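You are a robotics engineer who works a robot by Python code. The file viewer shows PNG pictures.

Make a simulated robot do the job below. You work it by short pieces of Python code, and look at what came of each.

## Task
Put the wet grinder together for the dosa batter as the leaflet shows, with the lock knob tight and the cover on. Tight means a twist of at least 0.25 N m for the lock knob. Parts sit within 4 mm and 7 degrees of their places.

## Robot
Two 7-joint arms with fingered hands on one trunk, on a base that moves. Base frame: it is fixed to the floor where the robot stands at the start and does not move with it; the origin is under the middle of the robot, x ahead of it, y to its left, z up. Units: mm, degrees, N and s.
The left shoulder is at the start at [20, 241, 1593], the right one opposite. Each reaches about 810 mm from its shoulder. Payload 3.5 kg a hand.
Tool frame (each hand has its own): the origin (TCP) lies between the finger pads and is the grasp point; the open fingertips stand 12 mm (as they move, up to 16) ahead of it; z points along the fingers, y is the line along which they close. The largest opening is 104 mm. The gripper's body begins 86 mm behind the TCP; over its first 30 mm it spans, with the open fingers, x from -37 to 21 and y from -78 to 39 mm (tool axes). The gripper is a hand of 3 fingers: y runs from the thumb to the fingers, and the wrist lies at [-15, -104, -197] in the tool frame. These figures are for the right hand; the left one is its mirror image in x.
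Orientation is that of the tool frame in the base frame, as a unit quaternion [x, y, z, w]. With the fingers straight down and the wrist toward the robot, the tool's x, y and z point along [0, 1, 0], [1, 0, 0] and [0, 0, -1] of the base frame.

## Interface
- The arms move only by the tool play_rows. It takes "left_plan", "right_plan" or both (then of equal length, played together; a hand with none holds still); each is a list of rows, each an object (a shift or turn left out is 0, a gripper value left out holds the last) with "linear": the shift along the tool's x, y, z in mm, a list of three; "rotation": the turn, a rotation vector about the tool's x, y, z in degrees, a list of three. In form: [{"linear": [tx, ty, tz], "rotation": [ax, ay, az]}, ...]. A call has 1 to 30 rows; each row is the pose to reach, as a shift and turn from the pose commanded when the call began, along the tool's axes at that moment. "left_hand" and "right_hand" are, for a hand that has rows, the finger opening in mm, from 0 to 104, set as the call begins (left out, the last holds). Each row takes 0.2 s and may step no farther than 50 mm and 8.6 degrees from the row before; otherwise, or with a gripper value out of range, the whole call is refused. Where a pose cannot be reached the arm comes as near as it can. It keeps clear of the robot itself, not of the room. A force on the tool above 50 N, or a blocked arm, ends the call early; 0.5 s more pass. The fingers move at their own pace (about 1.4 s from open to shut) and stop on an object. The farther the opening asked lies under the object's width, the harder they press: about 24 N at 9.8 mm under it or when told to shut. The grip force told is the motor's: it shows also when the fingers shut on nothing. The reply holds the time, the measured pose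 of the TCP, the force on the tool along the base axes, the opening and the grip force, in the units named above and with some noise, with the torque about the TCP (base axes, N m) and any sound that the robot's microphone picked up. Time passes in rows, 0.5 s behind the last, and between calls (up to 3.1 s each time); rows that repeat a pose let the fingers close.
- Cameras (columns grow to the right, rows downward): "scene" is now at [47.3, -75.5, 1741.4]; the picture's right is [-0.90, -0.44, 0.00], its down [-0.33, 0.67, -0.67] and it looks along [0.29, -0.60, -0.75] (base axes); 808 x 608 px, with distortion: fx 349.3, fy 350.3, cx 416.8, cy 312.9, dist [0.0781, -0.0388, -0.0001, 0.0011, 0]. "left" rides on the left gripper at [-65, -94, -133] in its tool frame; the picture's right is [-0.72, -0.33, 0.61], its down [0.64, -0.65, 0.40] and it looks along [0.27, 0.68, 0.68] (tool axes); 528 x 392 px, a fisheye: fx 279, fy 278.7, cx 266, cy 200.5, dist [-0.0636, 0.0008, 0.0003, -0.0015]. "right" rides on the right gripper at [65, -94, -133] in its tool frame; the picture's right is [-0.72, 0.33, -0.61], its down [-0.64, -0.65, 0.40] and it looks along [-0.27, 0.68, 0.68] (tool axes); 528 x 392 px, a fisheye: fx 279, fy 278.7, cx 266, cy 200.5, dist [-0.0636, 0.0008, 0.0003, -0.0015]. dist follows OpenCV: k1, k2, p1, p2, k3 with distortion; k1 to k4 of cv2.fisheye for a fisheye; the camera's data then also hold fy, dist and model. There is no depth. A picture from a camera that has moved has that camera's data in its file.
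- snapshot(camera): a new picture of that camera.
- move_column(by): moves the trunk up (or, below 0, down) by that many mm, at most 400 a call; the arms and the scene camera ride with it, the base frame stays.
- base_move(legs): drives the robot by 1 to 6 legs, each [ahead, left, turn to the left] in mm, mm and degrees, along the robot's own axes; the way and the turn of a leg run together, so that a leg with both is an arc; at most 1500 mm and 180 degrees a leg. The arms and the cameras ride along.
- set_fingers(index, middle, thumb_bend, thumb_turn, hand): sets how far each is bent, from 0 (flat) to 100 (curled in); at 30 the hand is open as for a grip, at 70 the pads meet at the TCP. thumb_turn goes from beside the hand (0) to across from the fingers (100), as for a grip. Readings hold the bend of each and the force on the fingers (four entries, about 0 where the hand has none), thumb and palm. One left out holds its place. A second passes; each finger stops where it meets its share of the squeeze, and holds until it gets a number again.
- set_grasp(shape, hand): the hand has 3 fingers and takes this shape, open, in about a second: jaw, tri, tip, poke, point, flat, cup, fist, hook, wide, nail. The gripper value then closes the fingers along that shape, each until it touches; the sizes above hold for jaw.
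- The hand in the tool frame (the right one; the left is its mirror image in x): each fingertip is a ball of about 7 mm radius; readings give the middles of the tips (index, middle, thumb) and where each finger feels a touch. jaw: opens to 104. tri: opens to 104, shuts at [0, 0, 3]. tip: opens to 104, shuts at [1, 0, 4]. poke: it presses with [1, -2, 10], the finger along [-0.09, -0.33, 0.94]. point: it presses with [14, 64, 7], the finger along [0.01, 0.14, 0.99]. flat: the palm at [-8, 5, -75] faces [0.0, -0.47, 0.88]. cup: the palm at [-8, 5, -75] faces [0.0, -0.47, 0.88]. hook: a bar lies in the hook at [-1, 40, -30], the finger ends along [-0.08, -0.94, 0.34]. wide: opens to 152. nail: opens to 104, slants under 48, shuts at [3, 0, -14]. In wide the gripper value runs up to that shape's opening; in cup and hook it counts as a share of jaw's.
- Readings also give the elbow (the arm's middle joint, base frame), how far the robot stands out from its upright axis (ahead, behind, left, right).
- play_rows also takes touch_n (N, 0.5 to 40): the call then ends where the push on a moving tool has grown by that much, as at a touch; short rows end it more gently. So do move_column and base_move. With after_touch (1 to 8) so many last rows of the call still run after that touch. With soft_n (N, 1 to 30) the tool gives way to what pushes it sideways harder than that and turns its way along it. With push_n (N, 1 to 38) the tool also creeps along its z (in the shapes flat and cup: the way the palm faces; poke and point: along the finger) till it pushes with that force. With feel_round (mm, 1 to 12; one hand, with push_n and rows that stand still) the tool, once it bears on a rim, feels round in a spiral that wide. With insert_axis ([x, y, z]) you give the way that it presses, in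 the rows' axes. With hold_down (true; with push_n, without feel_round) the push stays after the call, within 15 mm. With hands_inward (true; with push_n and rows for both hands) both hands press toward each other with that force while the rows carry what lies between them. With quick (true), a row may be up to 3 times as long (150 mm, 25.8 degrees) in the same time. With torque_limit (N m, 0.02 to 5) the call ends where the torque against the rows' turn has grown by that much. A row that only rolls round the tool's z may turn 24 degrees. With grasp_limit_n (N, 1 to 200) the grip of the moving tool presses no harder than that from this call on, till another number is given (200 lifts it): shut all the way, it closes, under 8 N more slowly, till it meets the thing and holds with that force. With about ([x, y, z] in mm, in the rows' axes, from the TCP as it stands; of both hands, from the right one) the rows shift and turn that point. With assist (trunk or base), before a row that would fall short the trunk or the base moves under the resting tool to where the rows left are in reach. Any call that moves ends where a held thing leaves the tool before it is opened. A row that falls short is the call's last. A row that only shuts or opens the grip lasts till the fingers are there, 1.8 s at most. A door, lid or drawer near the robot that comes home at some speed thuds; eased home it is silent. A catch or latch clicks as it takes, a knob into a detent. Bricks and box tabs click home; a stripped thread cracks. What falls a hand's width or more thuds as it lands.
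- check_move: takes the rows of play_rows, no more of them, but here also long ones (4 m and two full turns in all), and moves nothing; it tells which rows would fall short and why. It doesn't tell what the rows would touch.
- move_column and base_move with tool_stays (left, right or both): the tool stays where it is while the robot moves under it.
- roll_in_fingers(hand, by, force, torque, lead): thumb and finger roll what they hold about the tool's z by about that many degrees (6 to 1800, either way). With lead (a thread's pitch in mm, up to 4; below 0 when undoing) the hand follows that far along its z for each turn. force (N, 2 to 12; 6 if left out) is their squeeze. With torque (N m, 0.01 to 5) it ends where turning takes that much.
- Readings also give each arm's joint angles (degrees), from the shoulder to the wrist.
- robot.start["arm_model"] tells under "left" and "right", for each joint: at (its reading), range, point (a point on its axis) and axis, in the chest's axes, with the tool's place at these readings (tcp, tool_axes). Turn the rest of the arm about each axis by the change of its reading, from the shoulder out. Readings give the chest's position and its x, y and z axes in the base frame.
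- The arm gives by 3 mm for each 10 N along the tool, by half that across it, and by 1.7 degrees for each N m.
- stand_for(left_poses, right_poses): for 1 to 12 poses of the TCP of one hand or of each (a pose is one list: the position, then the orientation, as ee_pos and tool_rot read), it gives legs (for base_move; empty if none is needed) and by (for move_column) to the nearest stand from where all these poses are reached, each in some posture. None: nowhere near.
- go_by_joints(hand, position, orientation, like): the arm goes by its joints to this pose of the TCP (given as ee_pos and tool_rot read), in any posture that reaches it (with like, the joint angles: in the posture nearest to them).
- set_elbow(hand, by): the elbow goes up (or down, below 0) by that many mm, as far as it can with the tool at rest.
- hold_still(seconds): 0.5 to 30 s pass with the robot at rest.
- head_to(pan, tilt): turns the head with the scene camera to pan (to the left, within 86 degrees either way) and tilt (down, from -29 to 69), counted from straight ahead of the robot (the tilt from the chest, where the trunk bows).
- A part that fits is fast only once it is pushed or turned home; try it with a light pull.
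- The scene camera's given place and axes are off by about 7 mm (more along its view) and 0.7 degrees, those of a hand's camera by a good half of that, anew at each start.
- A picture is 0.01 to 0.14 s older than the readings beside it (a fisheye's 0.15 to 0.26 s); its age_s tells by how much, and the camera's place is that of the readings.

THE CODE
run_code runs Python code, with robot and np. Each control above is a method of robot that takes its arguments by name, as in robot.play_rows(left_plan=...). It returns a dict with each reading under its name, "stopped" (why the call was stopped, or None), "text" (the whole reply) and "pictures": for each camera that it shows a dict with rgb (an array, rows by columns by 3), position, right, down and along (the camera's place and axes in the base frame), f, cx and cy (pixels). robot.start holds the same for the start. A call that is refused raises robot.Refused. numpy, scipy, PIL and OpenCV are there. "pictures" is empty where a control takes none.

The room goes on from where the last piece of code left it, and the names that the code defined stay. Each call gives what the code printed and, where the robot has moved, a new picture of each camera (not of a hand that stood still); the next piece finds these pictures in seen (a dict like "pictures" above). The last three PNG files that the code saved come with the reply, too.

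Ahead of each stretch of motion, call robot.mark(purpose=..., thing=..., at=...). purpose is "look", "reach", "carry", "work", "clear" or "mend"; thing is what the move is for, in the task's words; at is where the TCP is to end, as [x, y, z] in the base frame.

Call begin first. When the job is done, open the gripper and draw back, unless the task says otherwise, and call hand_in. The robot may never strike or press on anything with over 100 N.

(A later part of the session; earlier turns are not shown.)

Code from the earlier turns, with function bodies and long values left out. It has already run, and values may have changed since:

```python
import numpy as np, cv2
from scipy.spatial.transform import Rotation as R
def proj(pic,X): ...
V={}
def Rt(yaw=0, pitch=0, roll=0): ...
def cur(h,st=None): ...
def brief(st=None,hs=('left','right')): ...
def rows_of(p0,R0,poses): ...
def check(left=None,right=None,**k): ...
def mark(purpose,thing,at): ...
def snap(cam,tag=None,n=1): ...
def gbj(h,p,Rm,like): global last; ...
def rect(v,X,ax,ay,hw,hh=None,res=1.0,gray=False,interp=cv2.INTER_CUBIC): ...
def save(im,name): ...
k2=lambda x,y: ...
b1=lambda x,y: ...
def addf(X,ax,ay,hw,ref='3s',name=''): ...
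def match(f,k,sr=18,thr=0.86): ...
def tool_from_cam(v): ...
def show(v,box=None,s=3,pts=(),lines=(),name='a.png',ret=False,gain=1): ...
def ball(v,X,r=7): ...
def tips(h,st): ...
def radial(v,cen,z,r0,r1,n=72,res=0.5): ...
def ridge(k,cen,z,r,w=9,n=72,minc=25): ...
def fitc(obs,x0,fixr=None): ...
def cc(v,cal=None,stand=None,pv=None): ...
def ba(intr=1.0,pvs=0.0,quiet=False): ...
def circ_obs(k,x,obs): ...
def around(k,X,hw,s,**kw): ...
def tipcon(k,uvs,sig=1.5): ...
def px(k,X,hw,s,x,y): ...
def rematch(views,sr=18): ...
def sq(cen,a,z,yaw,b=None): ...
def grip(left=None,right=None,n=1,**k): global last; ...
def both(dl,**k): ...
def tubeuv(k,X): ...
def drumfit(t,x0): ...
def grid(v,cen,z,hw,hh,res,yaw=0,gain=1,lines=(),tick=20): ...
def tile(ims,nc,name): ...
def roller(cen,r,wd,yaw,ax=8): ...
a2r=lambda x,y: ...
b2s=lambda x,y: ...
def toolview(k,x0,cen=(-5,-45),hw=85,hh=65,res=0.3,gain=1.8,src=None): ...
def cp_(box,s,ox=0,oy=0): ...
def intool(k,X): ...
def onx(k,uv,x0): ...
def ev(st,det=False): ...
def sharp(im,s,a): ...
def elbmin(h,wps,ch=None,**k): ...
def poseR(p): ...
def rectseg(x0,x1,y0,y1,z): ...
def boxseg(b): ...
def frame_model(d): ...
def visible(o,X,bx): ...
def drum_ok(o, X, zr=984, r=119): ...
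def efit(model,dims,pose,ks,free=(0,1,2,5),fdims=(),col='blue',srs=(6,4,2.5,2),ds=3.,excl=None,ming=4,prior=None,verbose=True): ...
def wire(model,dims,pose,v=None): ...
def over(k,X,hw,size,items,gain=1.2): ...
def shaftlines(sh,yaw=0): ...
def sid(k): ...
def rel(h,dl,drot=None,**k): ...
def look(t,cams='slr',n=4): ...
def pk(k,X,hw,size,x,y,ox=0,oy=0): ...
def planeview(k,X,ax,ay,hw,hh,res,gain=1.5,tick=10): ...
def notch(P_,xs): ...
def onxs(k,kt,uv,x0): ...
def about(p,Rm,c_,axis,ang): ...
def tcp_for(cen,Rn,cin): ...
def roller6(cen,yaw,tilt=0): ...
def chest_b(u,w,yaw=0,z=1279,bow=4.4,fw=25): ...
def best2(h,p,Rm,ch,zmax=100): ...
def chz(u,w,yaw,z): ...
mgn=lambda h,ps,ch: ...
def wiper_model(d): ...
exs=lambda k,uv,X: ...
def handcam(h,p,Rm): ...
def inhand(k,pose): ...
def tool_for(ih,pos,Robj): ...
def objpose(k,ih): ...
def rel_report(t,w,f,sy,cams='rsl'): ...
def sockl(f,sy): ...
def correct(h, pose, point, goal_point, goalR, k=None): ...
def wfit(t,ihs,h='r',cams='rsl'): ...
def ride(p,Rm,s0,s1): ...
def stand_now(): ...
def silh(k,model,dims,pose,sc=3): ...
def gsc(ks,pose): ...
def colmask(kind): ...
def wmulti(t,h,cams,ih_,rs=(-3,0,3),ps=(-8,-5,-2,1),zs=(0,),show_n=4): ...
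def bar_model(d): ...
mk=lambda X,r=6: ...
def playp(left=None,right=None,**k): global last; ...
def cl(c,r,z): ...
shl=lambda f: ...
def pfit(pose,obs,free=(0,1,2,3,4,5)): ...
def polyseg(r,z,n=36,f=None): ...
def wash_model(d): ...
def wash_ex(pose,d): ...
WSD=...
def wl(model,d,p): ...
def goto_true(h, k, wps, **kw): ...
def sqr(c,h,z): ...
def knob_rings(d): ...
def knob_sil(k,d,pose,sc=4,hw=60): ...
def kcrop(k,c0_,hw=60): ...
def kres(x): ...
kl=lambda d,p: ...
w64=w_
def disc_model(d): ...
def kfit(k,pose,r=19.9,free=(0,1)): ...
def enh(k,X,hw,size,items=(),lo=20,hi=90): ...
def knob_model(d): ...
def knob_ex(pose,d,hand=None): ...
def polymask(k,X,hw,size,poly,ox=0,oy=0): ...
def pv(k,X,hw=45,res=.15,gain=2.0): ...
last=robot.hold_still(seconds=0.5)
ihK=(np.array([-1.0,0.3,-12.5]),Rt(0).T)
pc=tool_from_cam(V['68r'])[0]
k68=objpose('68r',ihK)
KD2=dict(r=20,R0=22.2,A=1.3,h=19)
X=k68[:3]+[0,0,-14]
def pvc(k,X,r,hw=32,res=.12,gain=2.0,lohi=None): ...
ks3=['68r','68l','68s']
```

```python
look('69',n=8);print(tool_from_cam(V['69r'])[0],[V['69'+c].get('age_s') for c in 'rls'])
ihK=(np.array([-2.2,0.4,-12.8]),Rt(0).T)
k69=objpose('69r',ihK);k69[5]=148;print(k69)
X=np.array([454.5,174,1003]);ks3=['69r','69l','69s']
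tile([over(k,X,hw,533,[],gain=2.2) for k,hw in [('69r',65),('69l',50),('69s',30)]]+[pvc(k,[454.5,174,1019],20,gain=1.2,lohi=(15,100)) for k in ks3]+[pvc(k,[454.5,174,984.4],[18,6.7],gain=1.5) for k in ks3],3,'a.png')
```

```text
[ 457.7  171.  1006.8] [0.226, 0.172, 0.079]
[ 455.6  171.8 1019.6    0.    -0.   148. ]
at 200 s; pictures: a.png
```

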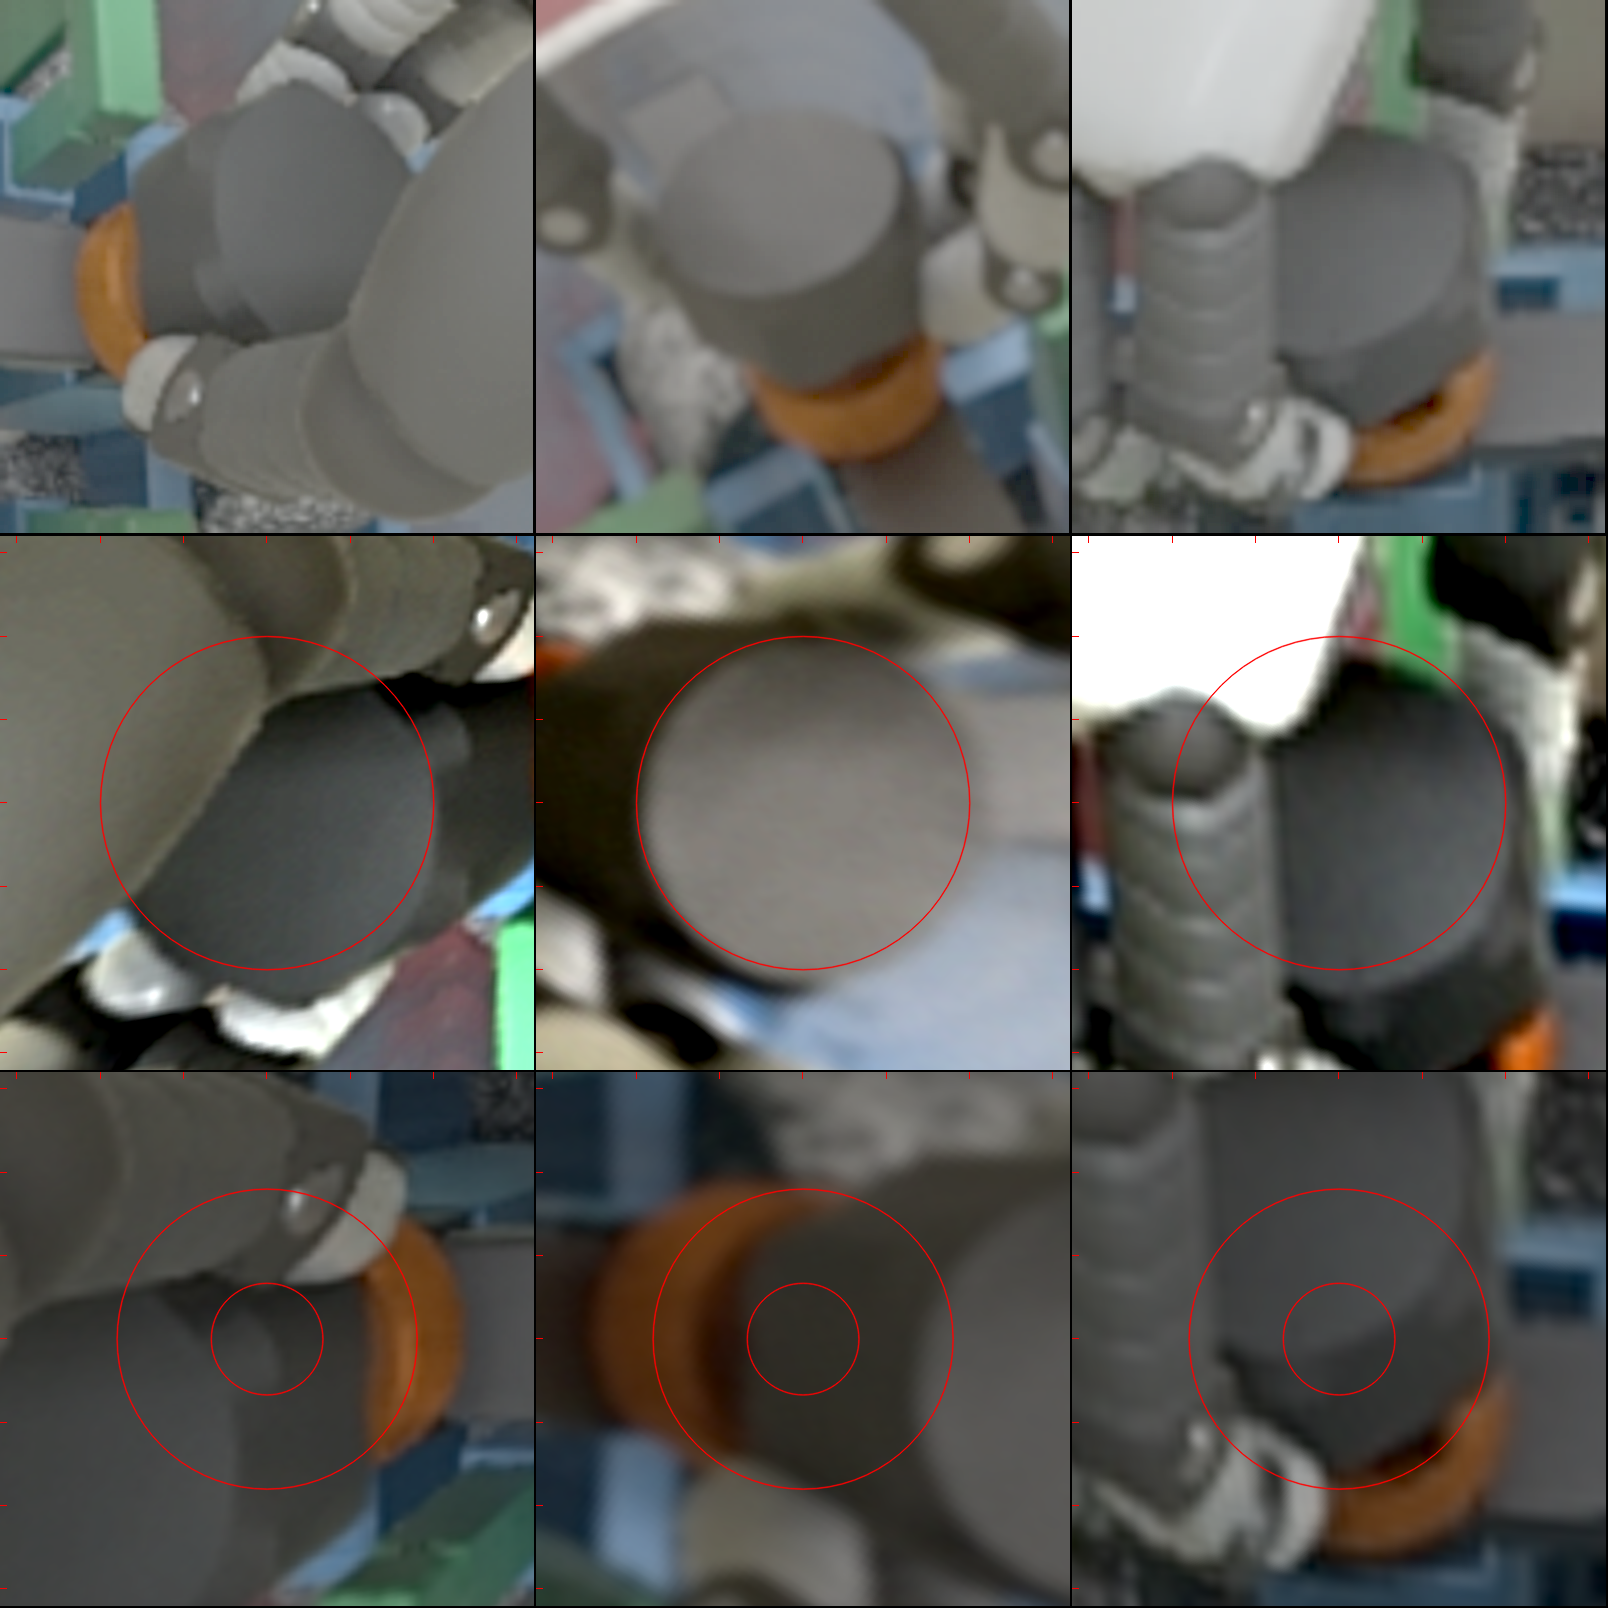

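```python
rel('right',[[-0.7,2.0,0],[-0.7,2.0,-14]],step=2.5,touch_n=4,blend=0.5)
print(last['stopped'])
look('70',n=8);print(tool_from_cam(V['70r'])[0]);k70=objpose('70r',ihK);print(k70)
ks3=['70r','70l','70s']
tile([over(k,X,hw,533,[],gain=2.2) for k,hw in [('70r',65),('70l',50),('70s',30)]]+[pvc(k,[454.5,174,k70[2]],20,gain=1.2,lohi=(15,100)) for k in ks3],3,'a.png')
```

```text
STOPPED: stopped in row 4 (right hand): the force on the tool changed by as much as was asked; the commanded pose now lies on the row's line, as far along as the tool got
right p [ 457.5  172.4 1005.6] ypr [148.2   0.    0.2] F [ 2.4 -3.7  0.2] Tq [-0.04, -0.03, 0.01] w 38.4 g 15.8 ff [9.5, 6.4, 0.0, 0.0, 13.6, 0.1] elb [ 736.  125. 1245.] q [88.0, -2.0, -96.0, 63.0, 125.0, -79.0, -90.0]
  | right_touch: [[3.8, 22.0, 4.7], [-10.6, 22.4, 3.6], [-1.1, -21.3, 3.3]]
  | right joints allow a turn about the tool's z of: [60.0, -40.0]
  | stops so far: 2
  | stopped in row 4 (right hand): the force on the tool changed by as much as was asked; the commanded pose now lies on the row's line, as far along as the tool got
stopped in row 4 (right hand): the force on the tool changed by as much as was asked; the commanded pose now lies on the row's line, as far along as the tool got
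[ 457.2  171.7 1005.2]
[ 455.1  172.5 1018.    -0.     0.2  148.2]
at 201 s; pictures: scene, a.png
```

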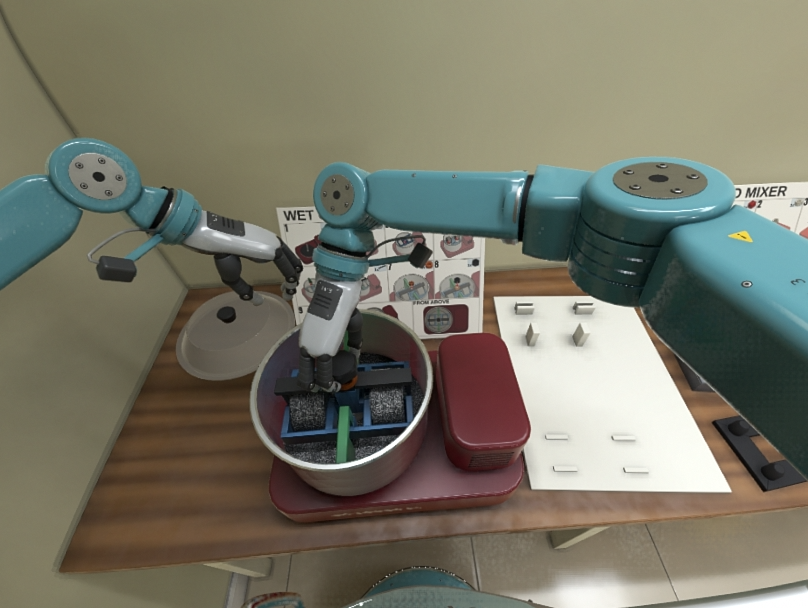

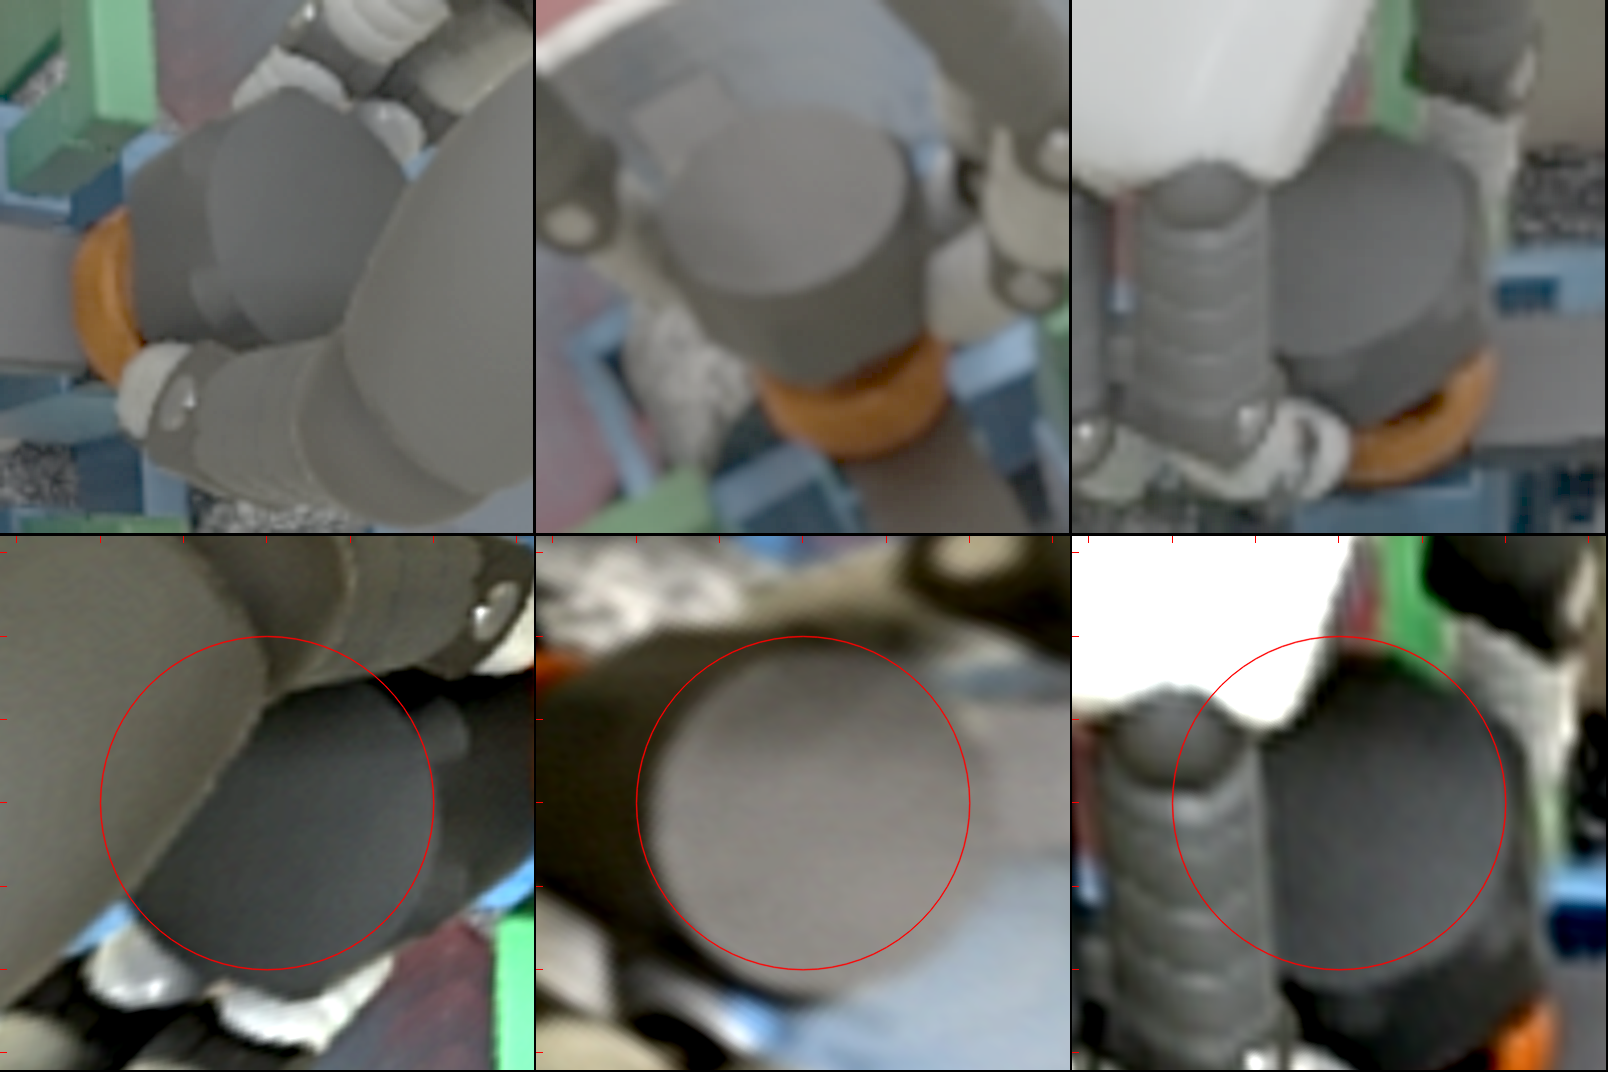

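```python
def stroke(deg,per=8.,shift=(0,0,0),ab=(-2.2,0.4,0),**k):
    global last
    p,Rm=cur('right');n=int(np.ceil(abs(deg)/per))+1;v=np.ones(n);v[0]=.5;v[-1]=.5;a=np.cumsum(v)/v.sum()*deg
    lin=(Rm.T@np.array(shift,float)).round(2).tolist()
    rows=[{'linear':lin,'rotation':[0,0,float(round(x,2))]} for x in a]
    last=robot.play_rows(right_plan=rows,about=list(ab),**k);brief(hs=['right']);print(last['stopped'],[l for l in last['text'].split('\n') if 'sound' in l or 'hear' in l]);return last
mark('work','lock knob',[452.6,171.7,1004])
stroke(144,shift=(0.6,-1.0,0),push_n=3,torque_limit=0.15)
look('71',n=6);print(tool_from_cam(V['71r'])[0],objpose('71r',ihK))
```

```text
right p [ 451.7  173.1 1005.4] ypr [ 4.1 -0.  -0.1] F [-1.9 -2.8  2.3] Tq [0.01, -0.01, 0.03] w 38.9 g 16.2 ff [7.8, 5.0, 0.1, 0.1, 14.6, 0.1] elb [ 742.  127. 1258.] q [91.0, -0.0, -102.0, 107.0, 47.0, -90.0, 108.0]
  | right_touch: [[5.3, 20.5, 4.2], [-9.1, 21.1, 3.6], [-1.4, -22.9, 2.9]]
  | right joints allow a turn about the tool's z of: [80.0, -70.0]
  | stops so far: 2
None []
[ 452.4  174.4 1005.1] [ 454.6  174.9 1017.9   -0.1   -0.2    4.2]
at 205 s; pictures: scene, right
```

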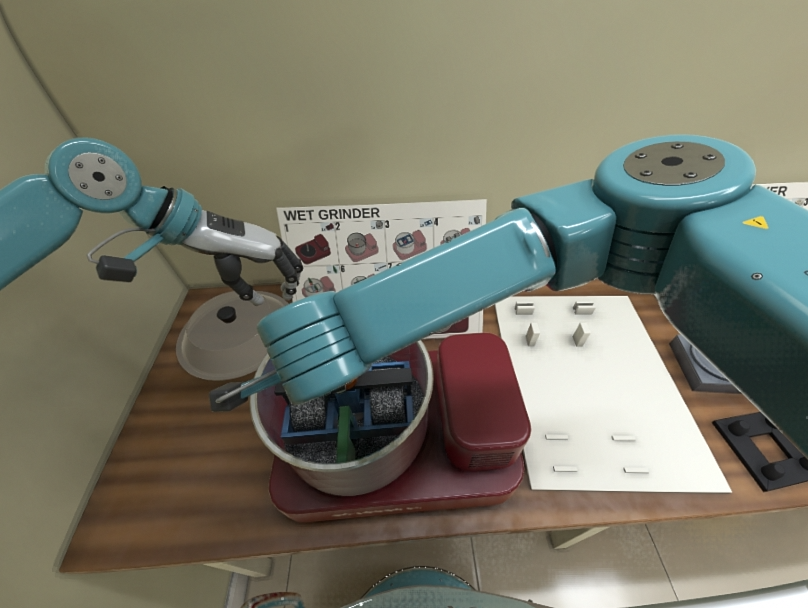

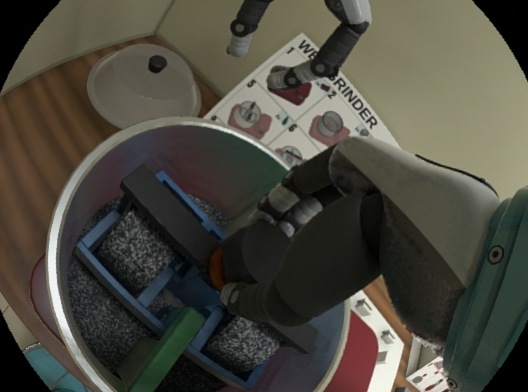

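```python
look('71',n=8);k71=objpose('71r',ihK)
ks3=['71r','71l','71s']
tile([over(k,X,hw,533,[],gain=2.2) for k,hw in [('71r',65),('71l',50),('71s',30)]]+[pvc(k,[454.5,174,1018],20,gain=1.2,lohi=(15,100)) for k in ks3[:2]]+[pvc('71l',[454.5,174,984.4],[18,6.7],gain=1.5)],3,'a.png')
print(last['text'])
```

```text
clock: 205.0
left_ee_pos: [607.7, -784.7, 1043.5]
left_tool_rot: [0.964, -0.265, 0.001, 0.002]
left_wrist_force: [-0.2, -0.1, -0.3]
left_wrist_torque: [-0.01, -0.01, -0.03]
left_gripper_width: 24.4
left_grasp_force: 0.0
left_shape: jaw
left_bend: [60.0, 60.0, 61.0, 100.0]
left_finger forces: [0.0, 0.0, 0.0, 0.0, 0.0, 0.1]
left_fingertips: [[-6.2, 19.3, 3.9], [11.4, 20.3, 3.7], [-0.1, -21.1, 3.5]]
left_joint angles: [70.2, 46.0, -62.5, 91.8, 94.0, -68.5, -34.9]
left_elbow: [637.7, -423.7, 1202.7]
right_ee_pos: [461.1, -765.9, 1005.4]
right_tool_rot: [0.919, 0.395, -0.001, 0.0]
right_wrist_force: [-0.5, 3.3, 2.3]
right_wrist_torque: [-0.01, 0.0, 0.03]
right_gripper_width: 38.9
right_grasp_force: 16.2
right_shape: jaw
right_bend: [57.0, 56.0, 55.0, 100.0]
right_finger forces: [7.8, 5.0, 0.1, 0.1, 14.6, 0.1]
right_fingertips: [[5.7, 25.5, 3.7], [-10.5, 25.7, 3.1], [-0.1, -27.0, 2.7]]
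right_touch: [[5.3, 20.5, 4.2], [-9.1, 21.1, 3.6], [-1.4, -22.9, 2.9]]
right_joint angles: [90.8, -0.3, -102.4, 106.9, 47.4, -89.7, 107.6]
right_elbow: [215.8, -928.2, 1257.6]
right joints allow a turn about the tool's z of: [80.0, -70.0]
trunk travel left (down, up): [-377.0, 377.0]
robot x, y, heading: [134.4, -532.4, -47.3]
stands out: [548.0, 240.0, 515.0, 297.0]
chest position: [155.1, -549.6, 1283.3]
chest axes: [[0.6728, -0.7362, -0.0737], [0.7382, 0.6746, -0.0003], [0.0499, -0.0542, 0.9973]]
head pan, tilt: [-5.0, 49.9]
stops so far: 2
at 205 s; pictures: a.png
```

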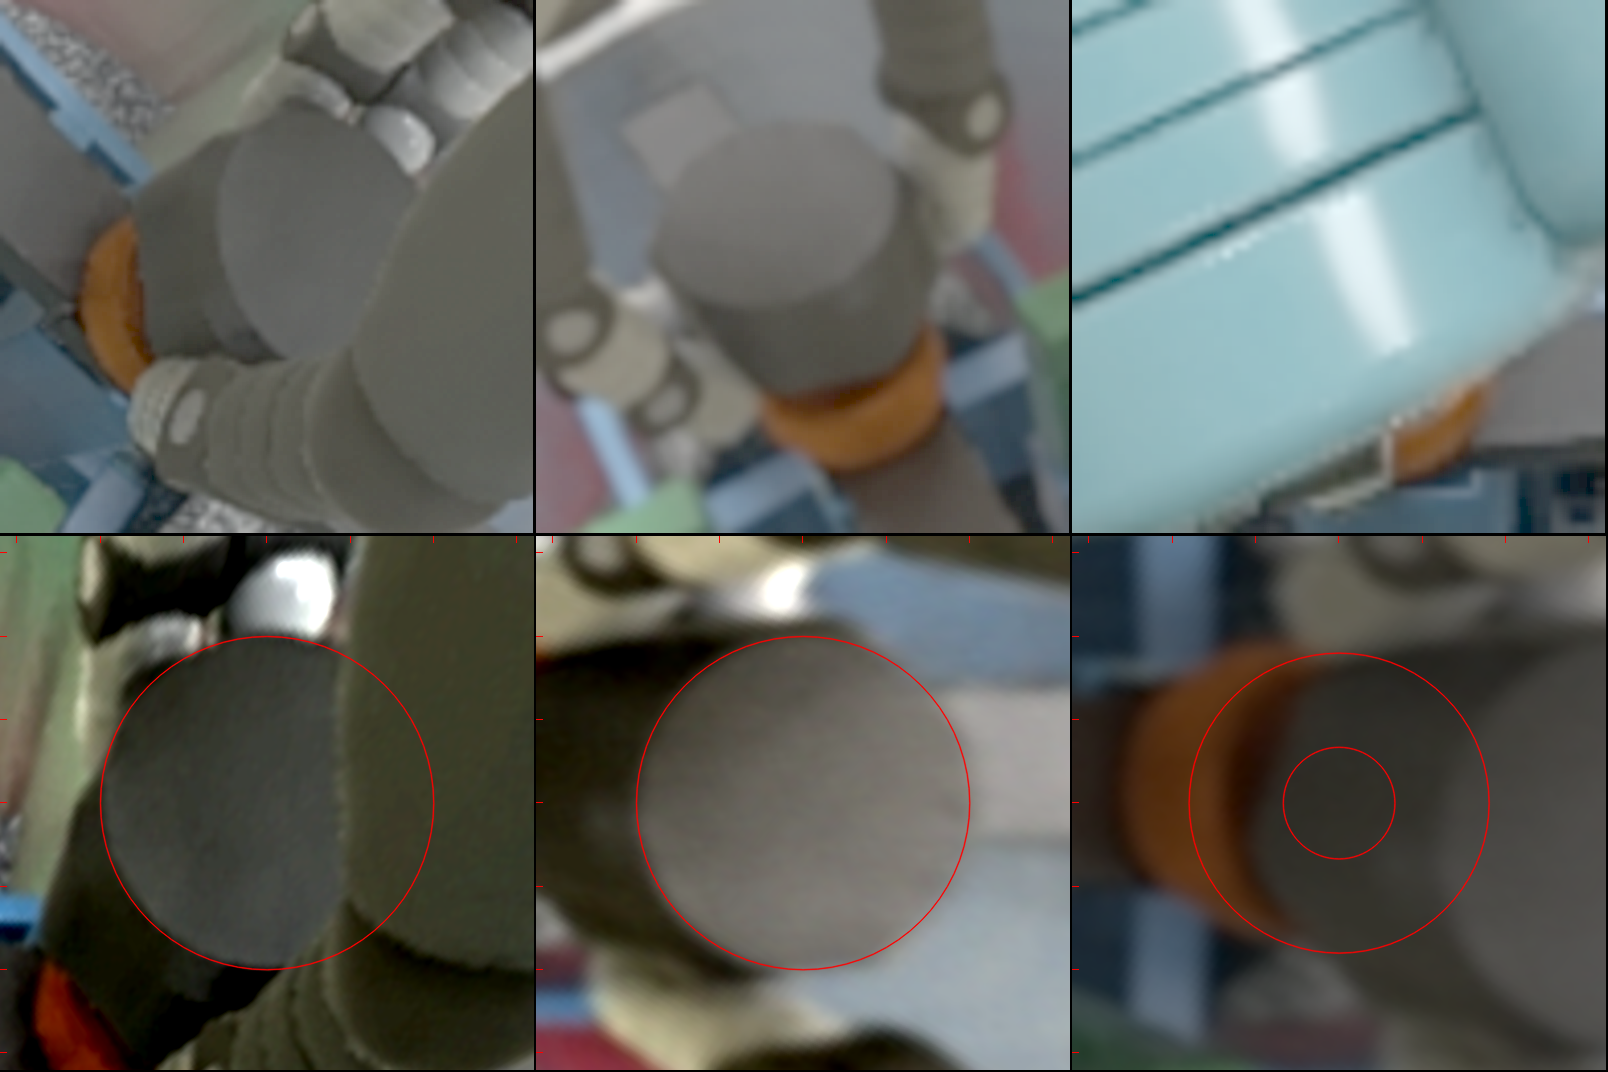

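```python
def turn(deg,per=16.,shift=(0,0,0),ab=(-2.2,0.4,0),pre=0,post=0,dry=False,**k):
    global last
    p,Rm=cur('right');n=int(np.ceil(abs(deg)/per))+1;v=np.ones(n);v[0]=.5;v[-1]=.5;f=np.cumsum(v)/v.sum()
    lin=Rm.T@np.array(shift,float)
    rows=[{'linear':[0,0,0],'rotation':[0,0,0]}]*pre+[{'linear':(lin*x).round(2).tolist(),'rotation':[0,0,float(round(x*deg,2))]} for x in f];rows+=rows[-1:]*post
    if dry: print(robot.check_move(right_plan=rows)['text'][:300]);return
    last=robot.play_rows(right_plan=rows,about=list(ab),**k);brief(hs=['right']);print(last['stopped'],[l for l in last['text'].split('\n') if 'sound' in l or 'hear' in l],last['clock']);return last
turn(20,dry=True);turn(-160,dry=True)
mark('reach','lock knob',[455.8,171.7,1011.5])
try: turn(-120,shift=(0.2,-0.8,6.5),pre=1,right_hand=60)
except robot.Refused as e: print('refused',e)
```

```text
every row is in reach
right fingertips at the last pose, as now bent (base frame): [[477.0, -787.0, 999.0], [462.0, -795.0, 1000.0], [449.0, -743.0, 1000.0]]
every row is in reach
right fingertips at the last pose, as now bent (base frame): [[444.0, -747.0, 999.0], [459.0, -739.0, 1000.0], [473.0, -791.0, 1000.0]]
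right p [ 457.3  169.2 1009.8] ypr [124.2   0.3   0. ] F [-0.6 -0.5 -0.9] Tq [-0.03, -0.04, 0.0] w 59.5 g 0.1 ff [0.0, 0.1, 0.0, 0.0, 0.0, 0.0] elb [ 787.  125. 1240.] q [87.0, 8.0, -94.0, 79.0, 116.0, -63.0, -62.0]
  | right joints allow a turn about the tool's z of: [40.0, -70.0]
  | stops so far: 2
None [] 208.6
at 209 s; pictures: scene, right
```

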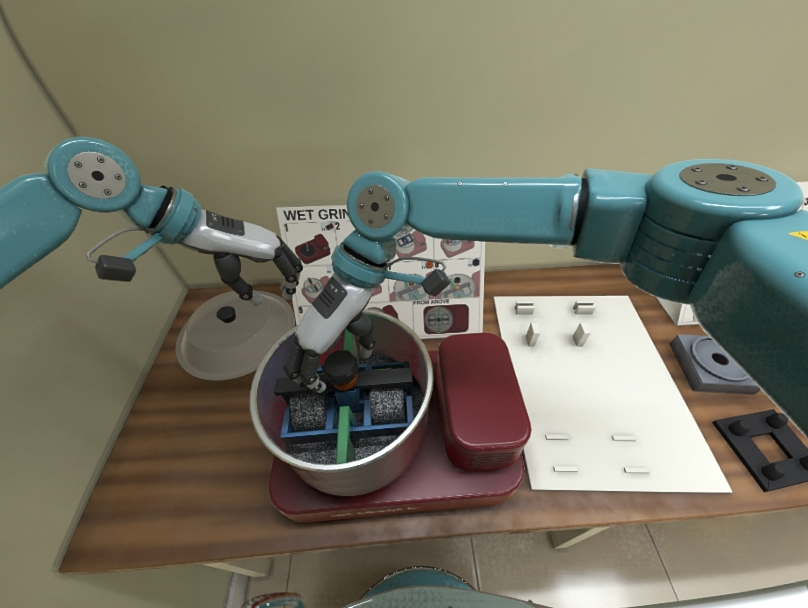

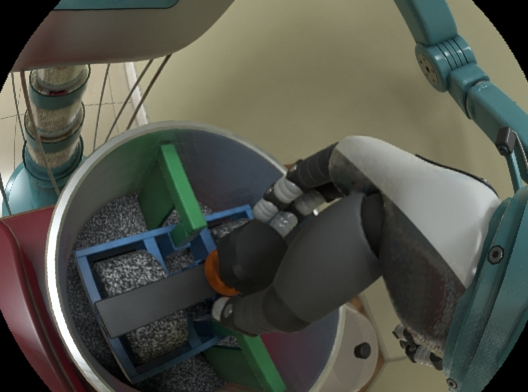

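```python
look('72',n=8);pc,Rc=tool_from_cam(V['72r']);print(pc,pc+Rc@[-2.2,0.4,0])
ks3=['72r','72l','72s']
tile([over(k,X,hw,533,[],gain=2.2) for k,hw in [('72r',65),('72l',50),('72s',30)]]+[pvc(k,[454.5,174,1018],20,gain=1.2,lohi=(15,100)) for k in ks3],3,'a.png')
```

```text
[ 455.8  171.4 1010.5] [ 454.3  173.  1010.5]
at 209 s; pictures: a.png
```

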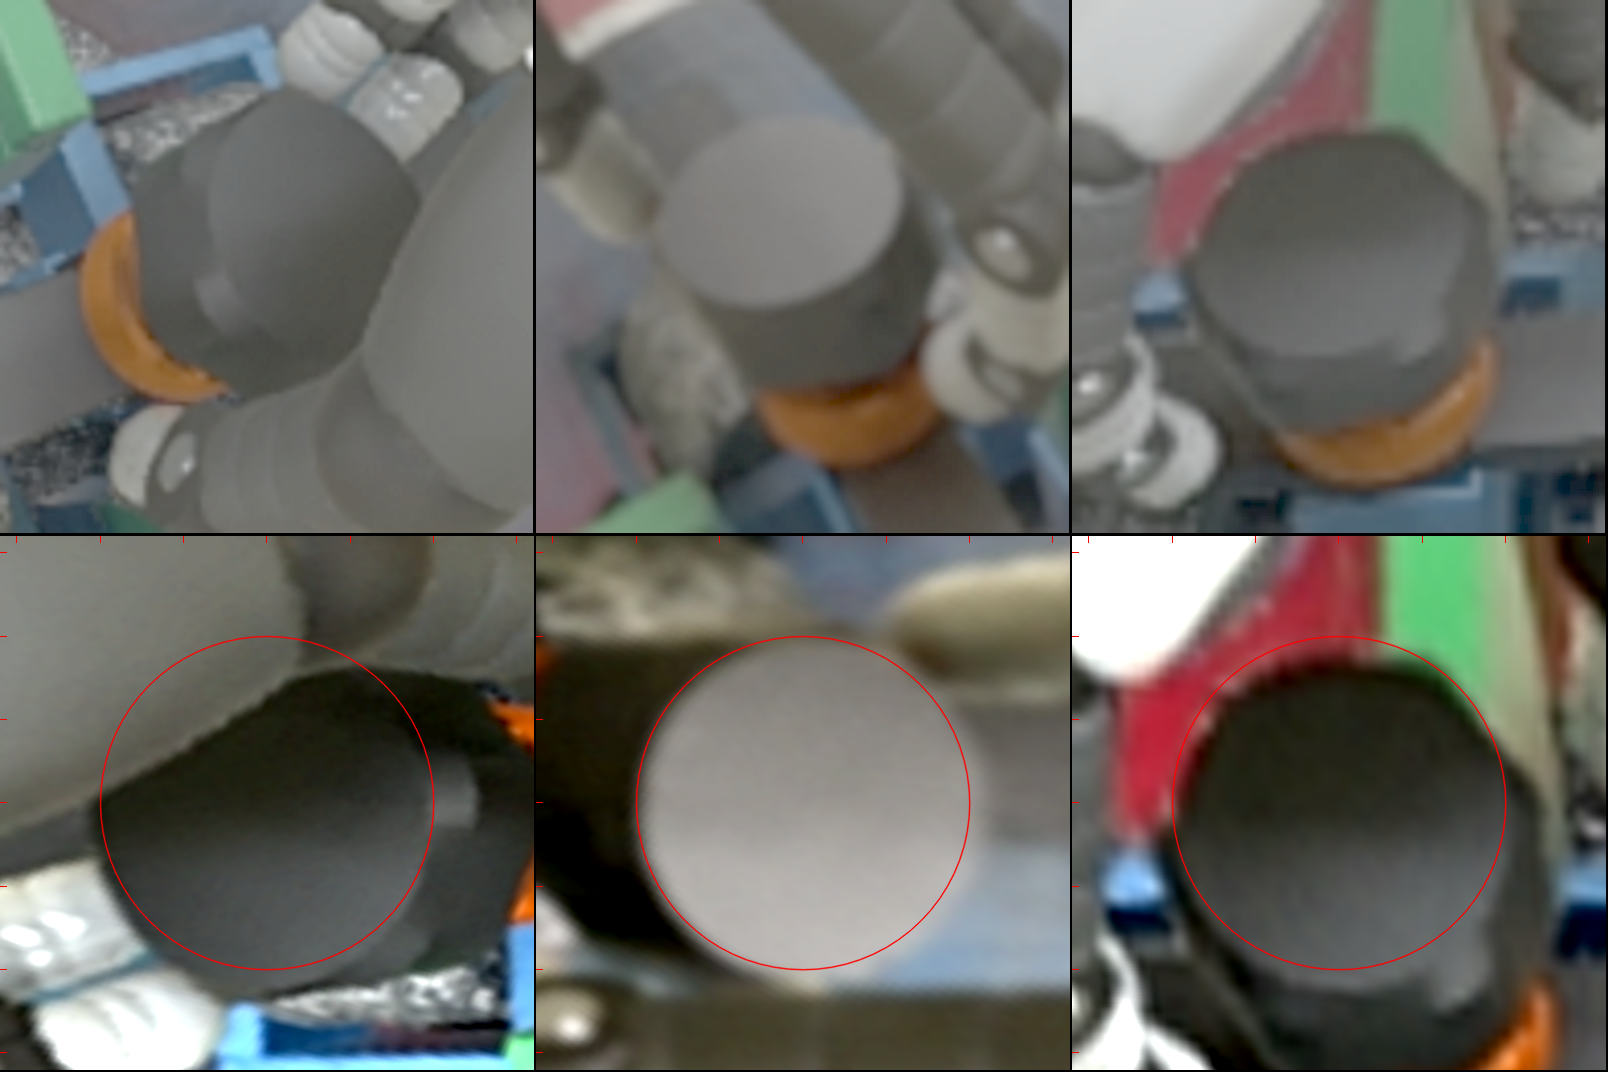

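```python
mark('work','lock knob',[452.4,173.2,1009])
turn(140,per=12,pre=1,right_hand=32,push_n=3,torque_limit=0.15)
look('73',n=6);pc,Rc=tool_from_cam(V['73r']);print(pc,pc+Rc@[-2.2,0.4,0])
tile([pvc(k,[454.7,173,1017],20,gain=1.2,lohi=(15,100)) for k in ['73r','73l']],2,'a.png')
```

```text
right p [ 452.4  173.4 1009.4] ypr [-16.2  -0.2   0.2] F [-0.2 -1.1  1.8] Tq [0.02, 0.01, 0.03] w 38.3 g 14.7 ff [8.2, 4.8, 0.0, 0.0, 13.9, 0.0] elb [ 716.  120. 1225.] q [84.0, -6.0, -96.0, 100.0, 48.0, -106.0, 119.0]
  | right_touch: [[5.2, 21.2, 3.4], [-9.9, 20.4, 3.7], [-2.1, -21.6, 2.7]]
  | right joints allow a turn about the tool's z of: [60.0, -200.0]
  | stops so far: 2
None [] 212.7
[ 453.1  175.  1009.6] [ 455.4  174.8 1009.6]
at 213 s; pictures: scene, right, a.png
```

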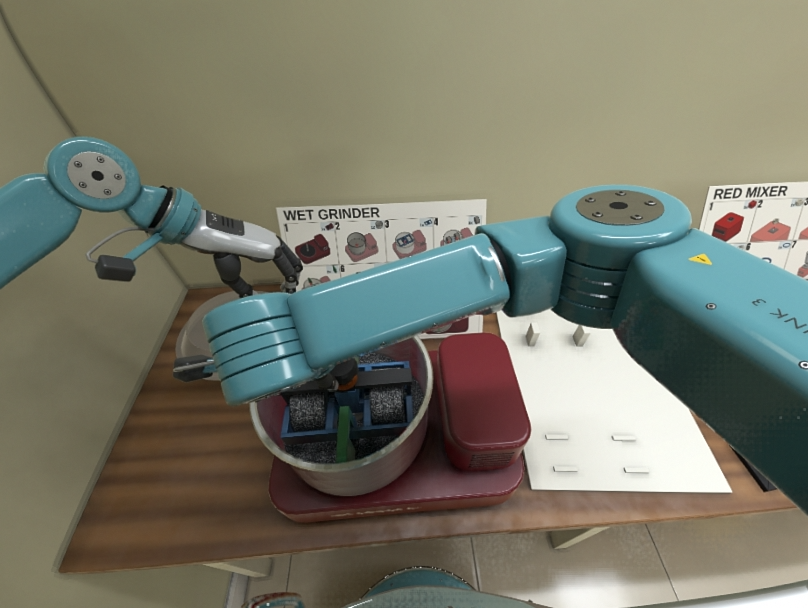

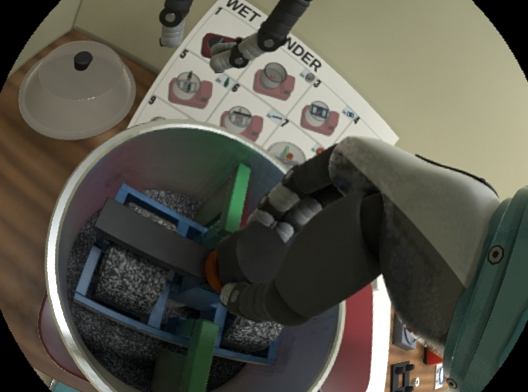

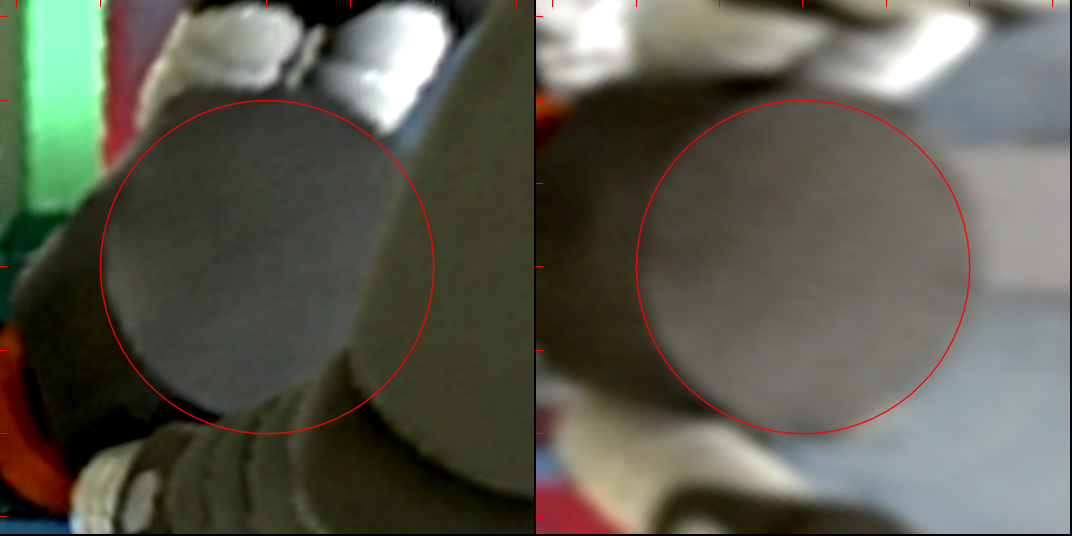

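```python
def edge_circ(k,X,r,angs,sr=3,sign=None):
    # radial edge search in the plane of X; returns the points found
    v=cc(k);g=v['rgb'].astype(np.float32);rr=np.arange(r-sr,r+sr+.01,.1);out=[]
    for a in np.radians(angs):
        pr=0
        for da in(-.04,0,.04):
            P_=np.array(X)+np.stack([rr*np.cos(a+da),rr*np.sin(a+da),0*rr],1);uv=proj(v,P_).astype(np.float32)
            pr=pr+cv2.remap(g,uv[None,:,0].copy(),uv[None,:,1].copy(),cv2.INTER_CUBIC)[0]
        d=np.linalg.norm(pr[8:]-pr[:-8],axis=1);j=d.argmax();w_=np.clip(d-d.max()*.6,0,None);out.append((rr[4:-4]*w_).sum()/w_.sum())
    return np.array(out)
def kz(k,z0=1018.):
    a=edge_circ(k,[454.7,173.3,z0],20,np.arange(160,201,8),sr=3.5).mean()
    wv=edge_circ(k,[454.5,174,972.6],18,np.arange(160,191,6),sr=3.5).mean()
    sl=(434.7-cc(k)['position'][0])/(cc(k)['position'][2]-z0)
    return round(a,2),round(wv,2),round(z0-((a-20)-(wv-18))/sl,2)
for k in ['69l','70l','71l','72l','73l']: print(k,kz(k))
tile([over(k,X,45,400,[],gain=2.2) for k in ['69l','71l','72l','73l']],4,'a.png')
```

```text
69l (np.float64(18.52), np.float64(15.98), np.float64(1017.43))
70l (np.float64(18.42), np.float64(15.72), np.float64(1017.26))
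71l (np.float64(20.08), np.float64(16.72), np.float64(1016.57))
72l (np.float64(19.8), np.float64(16.2), np.float64(1016.31))
73l (np.float64(20.03), np.float64(16.38), np.float64(1016.26))
at 213 s; pictures: a.png
```

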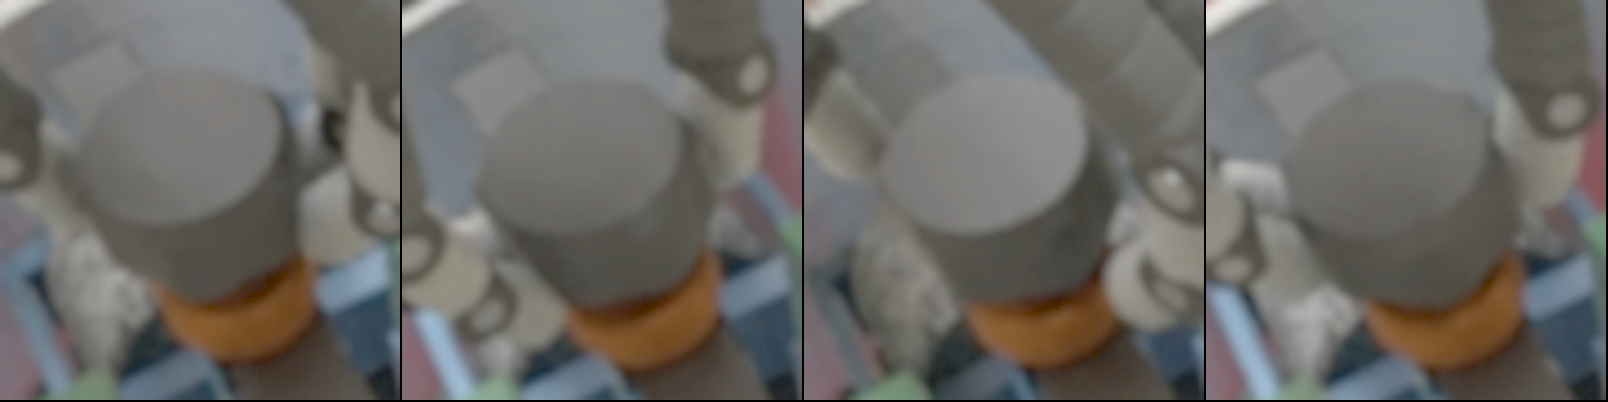

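```python
mark('work','lock knob',[452.4,173.4,1012])
p0_=tool_from_cam(V['73r'])[0]
rel('right',[[0,0,4.5]],n=4,hold=1,touch_n=6)
print(last['stopped'])
look('74',n=6);pc,Rc=tool_from_cam(V['74r']);print(pc,pc-p0_,kz('74l'))
```

```text
right p [ 452.6  172.5 1009.7] ypr [-16.1  -0.   -0.1] F [-0.1 -0.4 -5. ] Tq [0.03, 0.02, -0.02] w 38.0 g 14.6 ff [8.5, 4.4, 0.0, 0.0, 12.5, 0.1] elb [ 712.  121. 1228.] q [84.0, -6.0, -96.0, 100.0, 48.0, -106.0, 119.0]
  | right_touch: [[4.7, 20.9, 4.4], [-10.1, 21.3, 3.4], [-0.8, -22.1, 2.9]]
  | right joints allow a turn about the tool's z of: [60.0, -210.0]
  | stops so far: 2
None
[ 453.6  173.4 1010.3] [ 0.4 -1.6  0.7] (np.float64(20.5), np.float64(16.49), np.float64(1015.89))
at 214 s; pictures: scene
```

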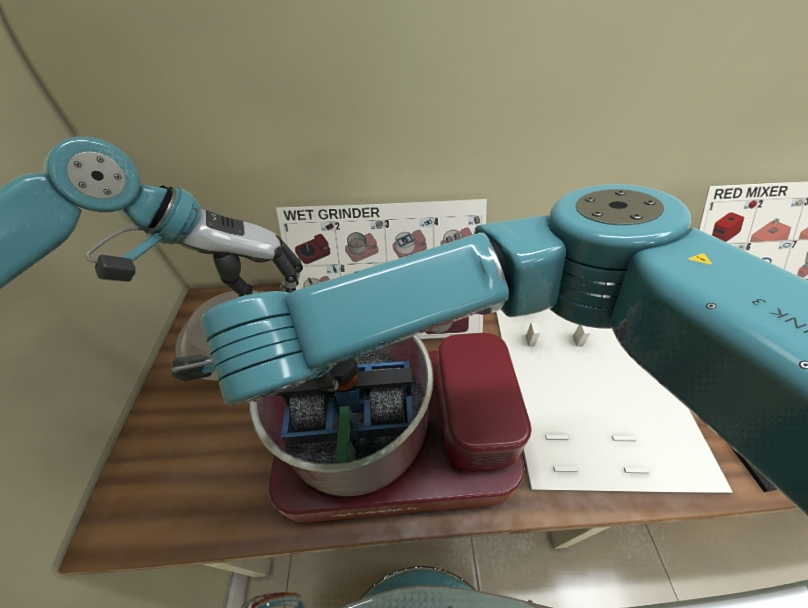

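```python
AX=np.array([454.8,173.2])
def axis_now(tag):
    look(tag,'rl',n=3);pc,Rc=tool_from_cam(V[tag+'r']);return pc+Rc@[-2.2,0.4,0]
def yaw_now(): return R.from_matrix(cur('right')[1]@Rt(0).T).as_euler('ZYX',degrees=True)[0]
mark('reach','lock knob',[456.8,173.0,1009.5])
turn(-180,per=20,shift=(-0.5,0.3,-2.5),pre=1,right_hand=60)
a_=axis_now('75');print(a_,kz('75l'))
```

```text
right p [ 455.5  172.9 1010.7] ypr [164.3   0.1  -0.1] F [-0.3 -0.7  0.3] Tq [0.04, 0.02, -0.05] w 57.9 g 0.1 ff [0.0, 0.1, 0.1, 0.1, 0.1, 0.0] elb [ 700.  118. 1234.] q [84.0, -9.0, -89.0, 52.0, 117.0, -95.0, -103.0]
  | right joints allow a turn about the tool's z of: [240.0, -30.0]
  | stops so far: 2
None [] 218.0
[ 452.6  173.8 1011.1] (np.float64(20.35), np.float64(16.23), np.float64(1015.77))
at 218 s; pictures: scene, right
```

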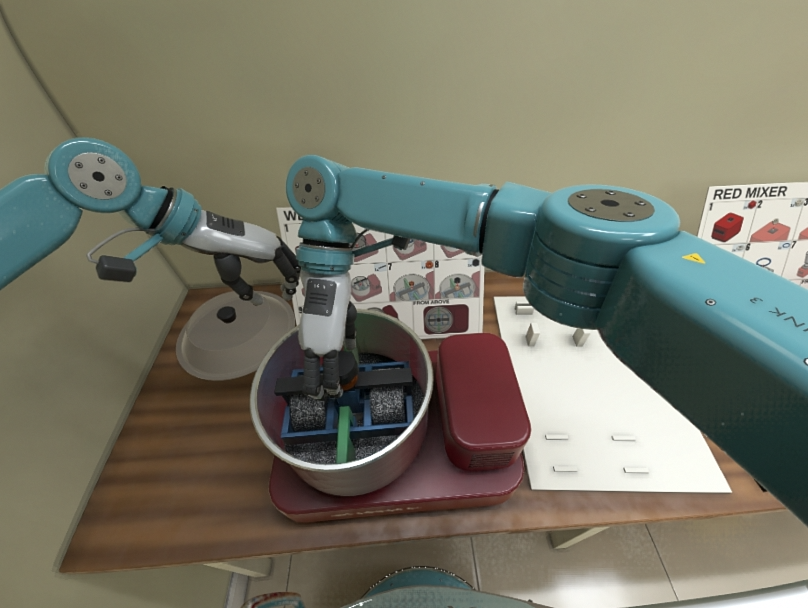

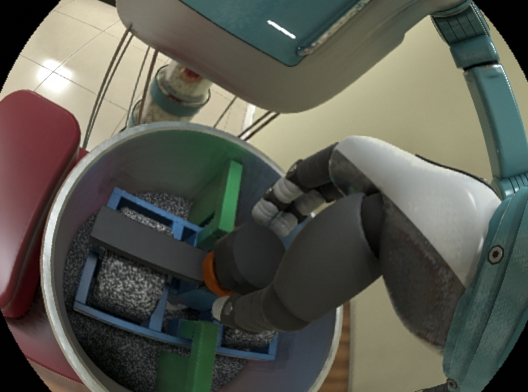

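```python
def turn(deg,per=16.,shift=(0,0,0),s0=(0,0,0),ab=(-2.2,0.4,0),pre=0,post=0,**k):
    global last
    p,Rm=cur('right');n=int(np.ceil(abs(deg)/per))+1;v=np.ones(n);v[0]=.5;v[-1]=.5;f=np.cumsum(v)/v.sum()
    lin=Rm.T@np.array(shift,float);l0=Rm.T@np.array(s0,float)
    rows=[{'linear':l0.round(2).tolist(),'rotation':[0,0,0]}]*pre+[{'linear':(l0+lin*x).round(2).tolist(),'rotation':[0,0,float(round(x*deg,2))]} for x in f];rows+=rows[-1:]*post
    last=robot.play_rows(right_plan=rows,about=list(ab),**k);brief(hs=['right']);print(last['stopped'],[l for l in last['text'].split('\n') if 'sound' in l or 'hear' in l],last['clock']);return last
mark('work','lock knob',[452.4,173.2,1009])
turn(180,per=12,pre=2,s0=(1.3,-0.4,-0.5),right_hand=32,push_n=3,torque_limit=0.15)
a_=axis_now('76');print(a_,kz('76l'),yaw_now())
```

```text
right p [ 451.6  172.9 1008.8] ypr [-15.6   0.1   0.4] F [-2.9 -0.1  1.5] Tq [-0.02, -0.01, 0.04] w 36.6 g 11.1 ff [7.1, 4.0, 0.1, 0.0, 11.8, 0.1] elb [ 717.  108. 1184.] q [74.0, -5.0, -88.0, 100.0, 36.0, -113.0, 111.0]
  | right_touch: [[4.7, 20.9, 4.6], [-9.7, 21.8, 4.6], [-0.3, -21.6, 3.0]]
  | right joints allow a turn about the tool's z of: [60.0, -210.0]
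  | stops so far: 2
None [] 222.2
[ 455.   174.2 1010.7] (np.float64(21.25), np.float64(16.76), np.float64(1015.38)) -15.577442874073261
at 222 s; pictures: scene, right
```

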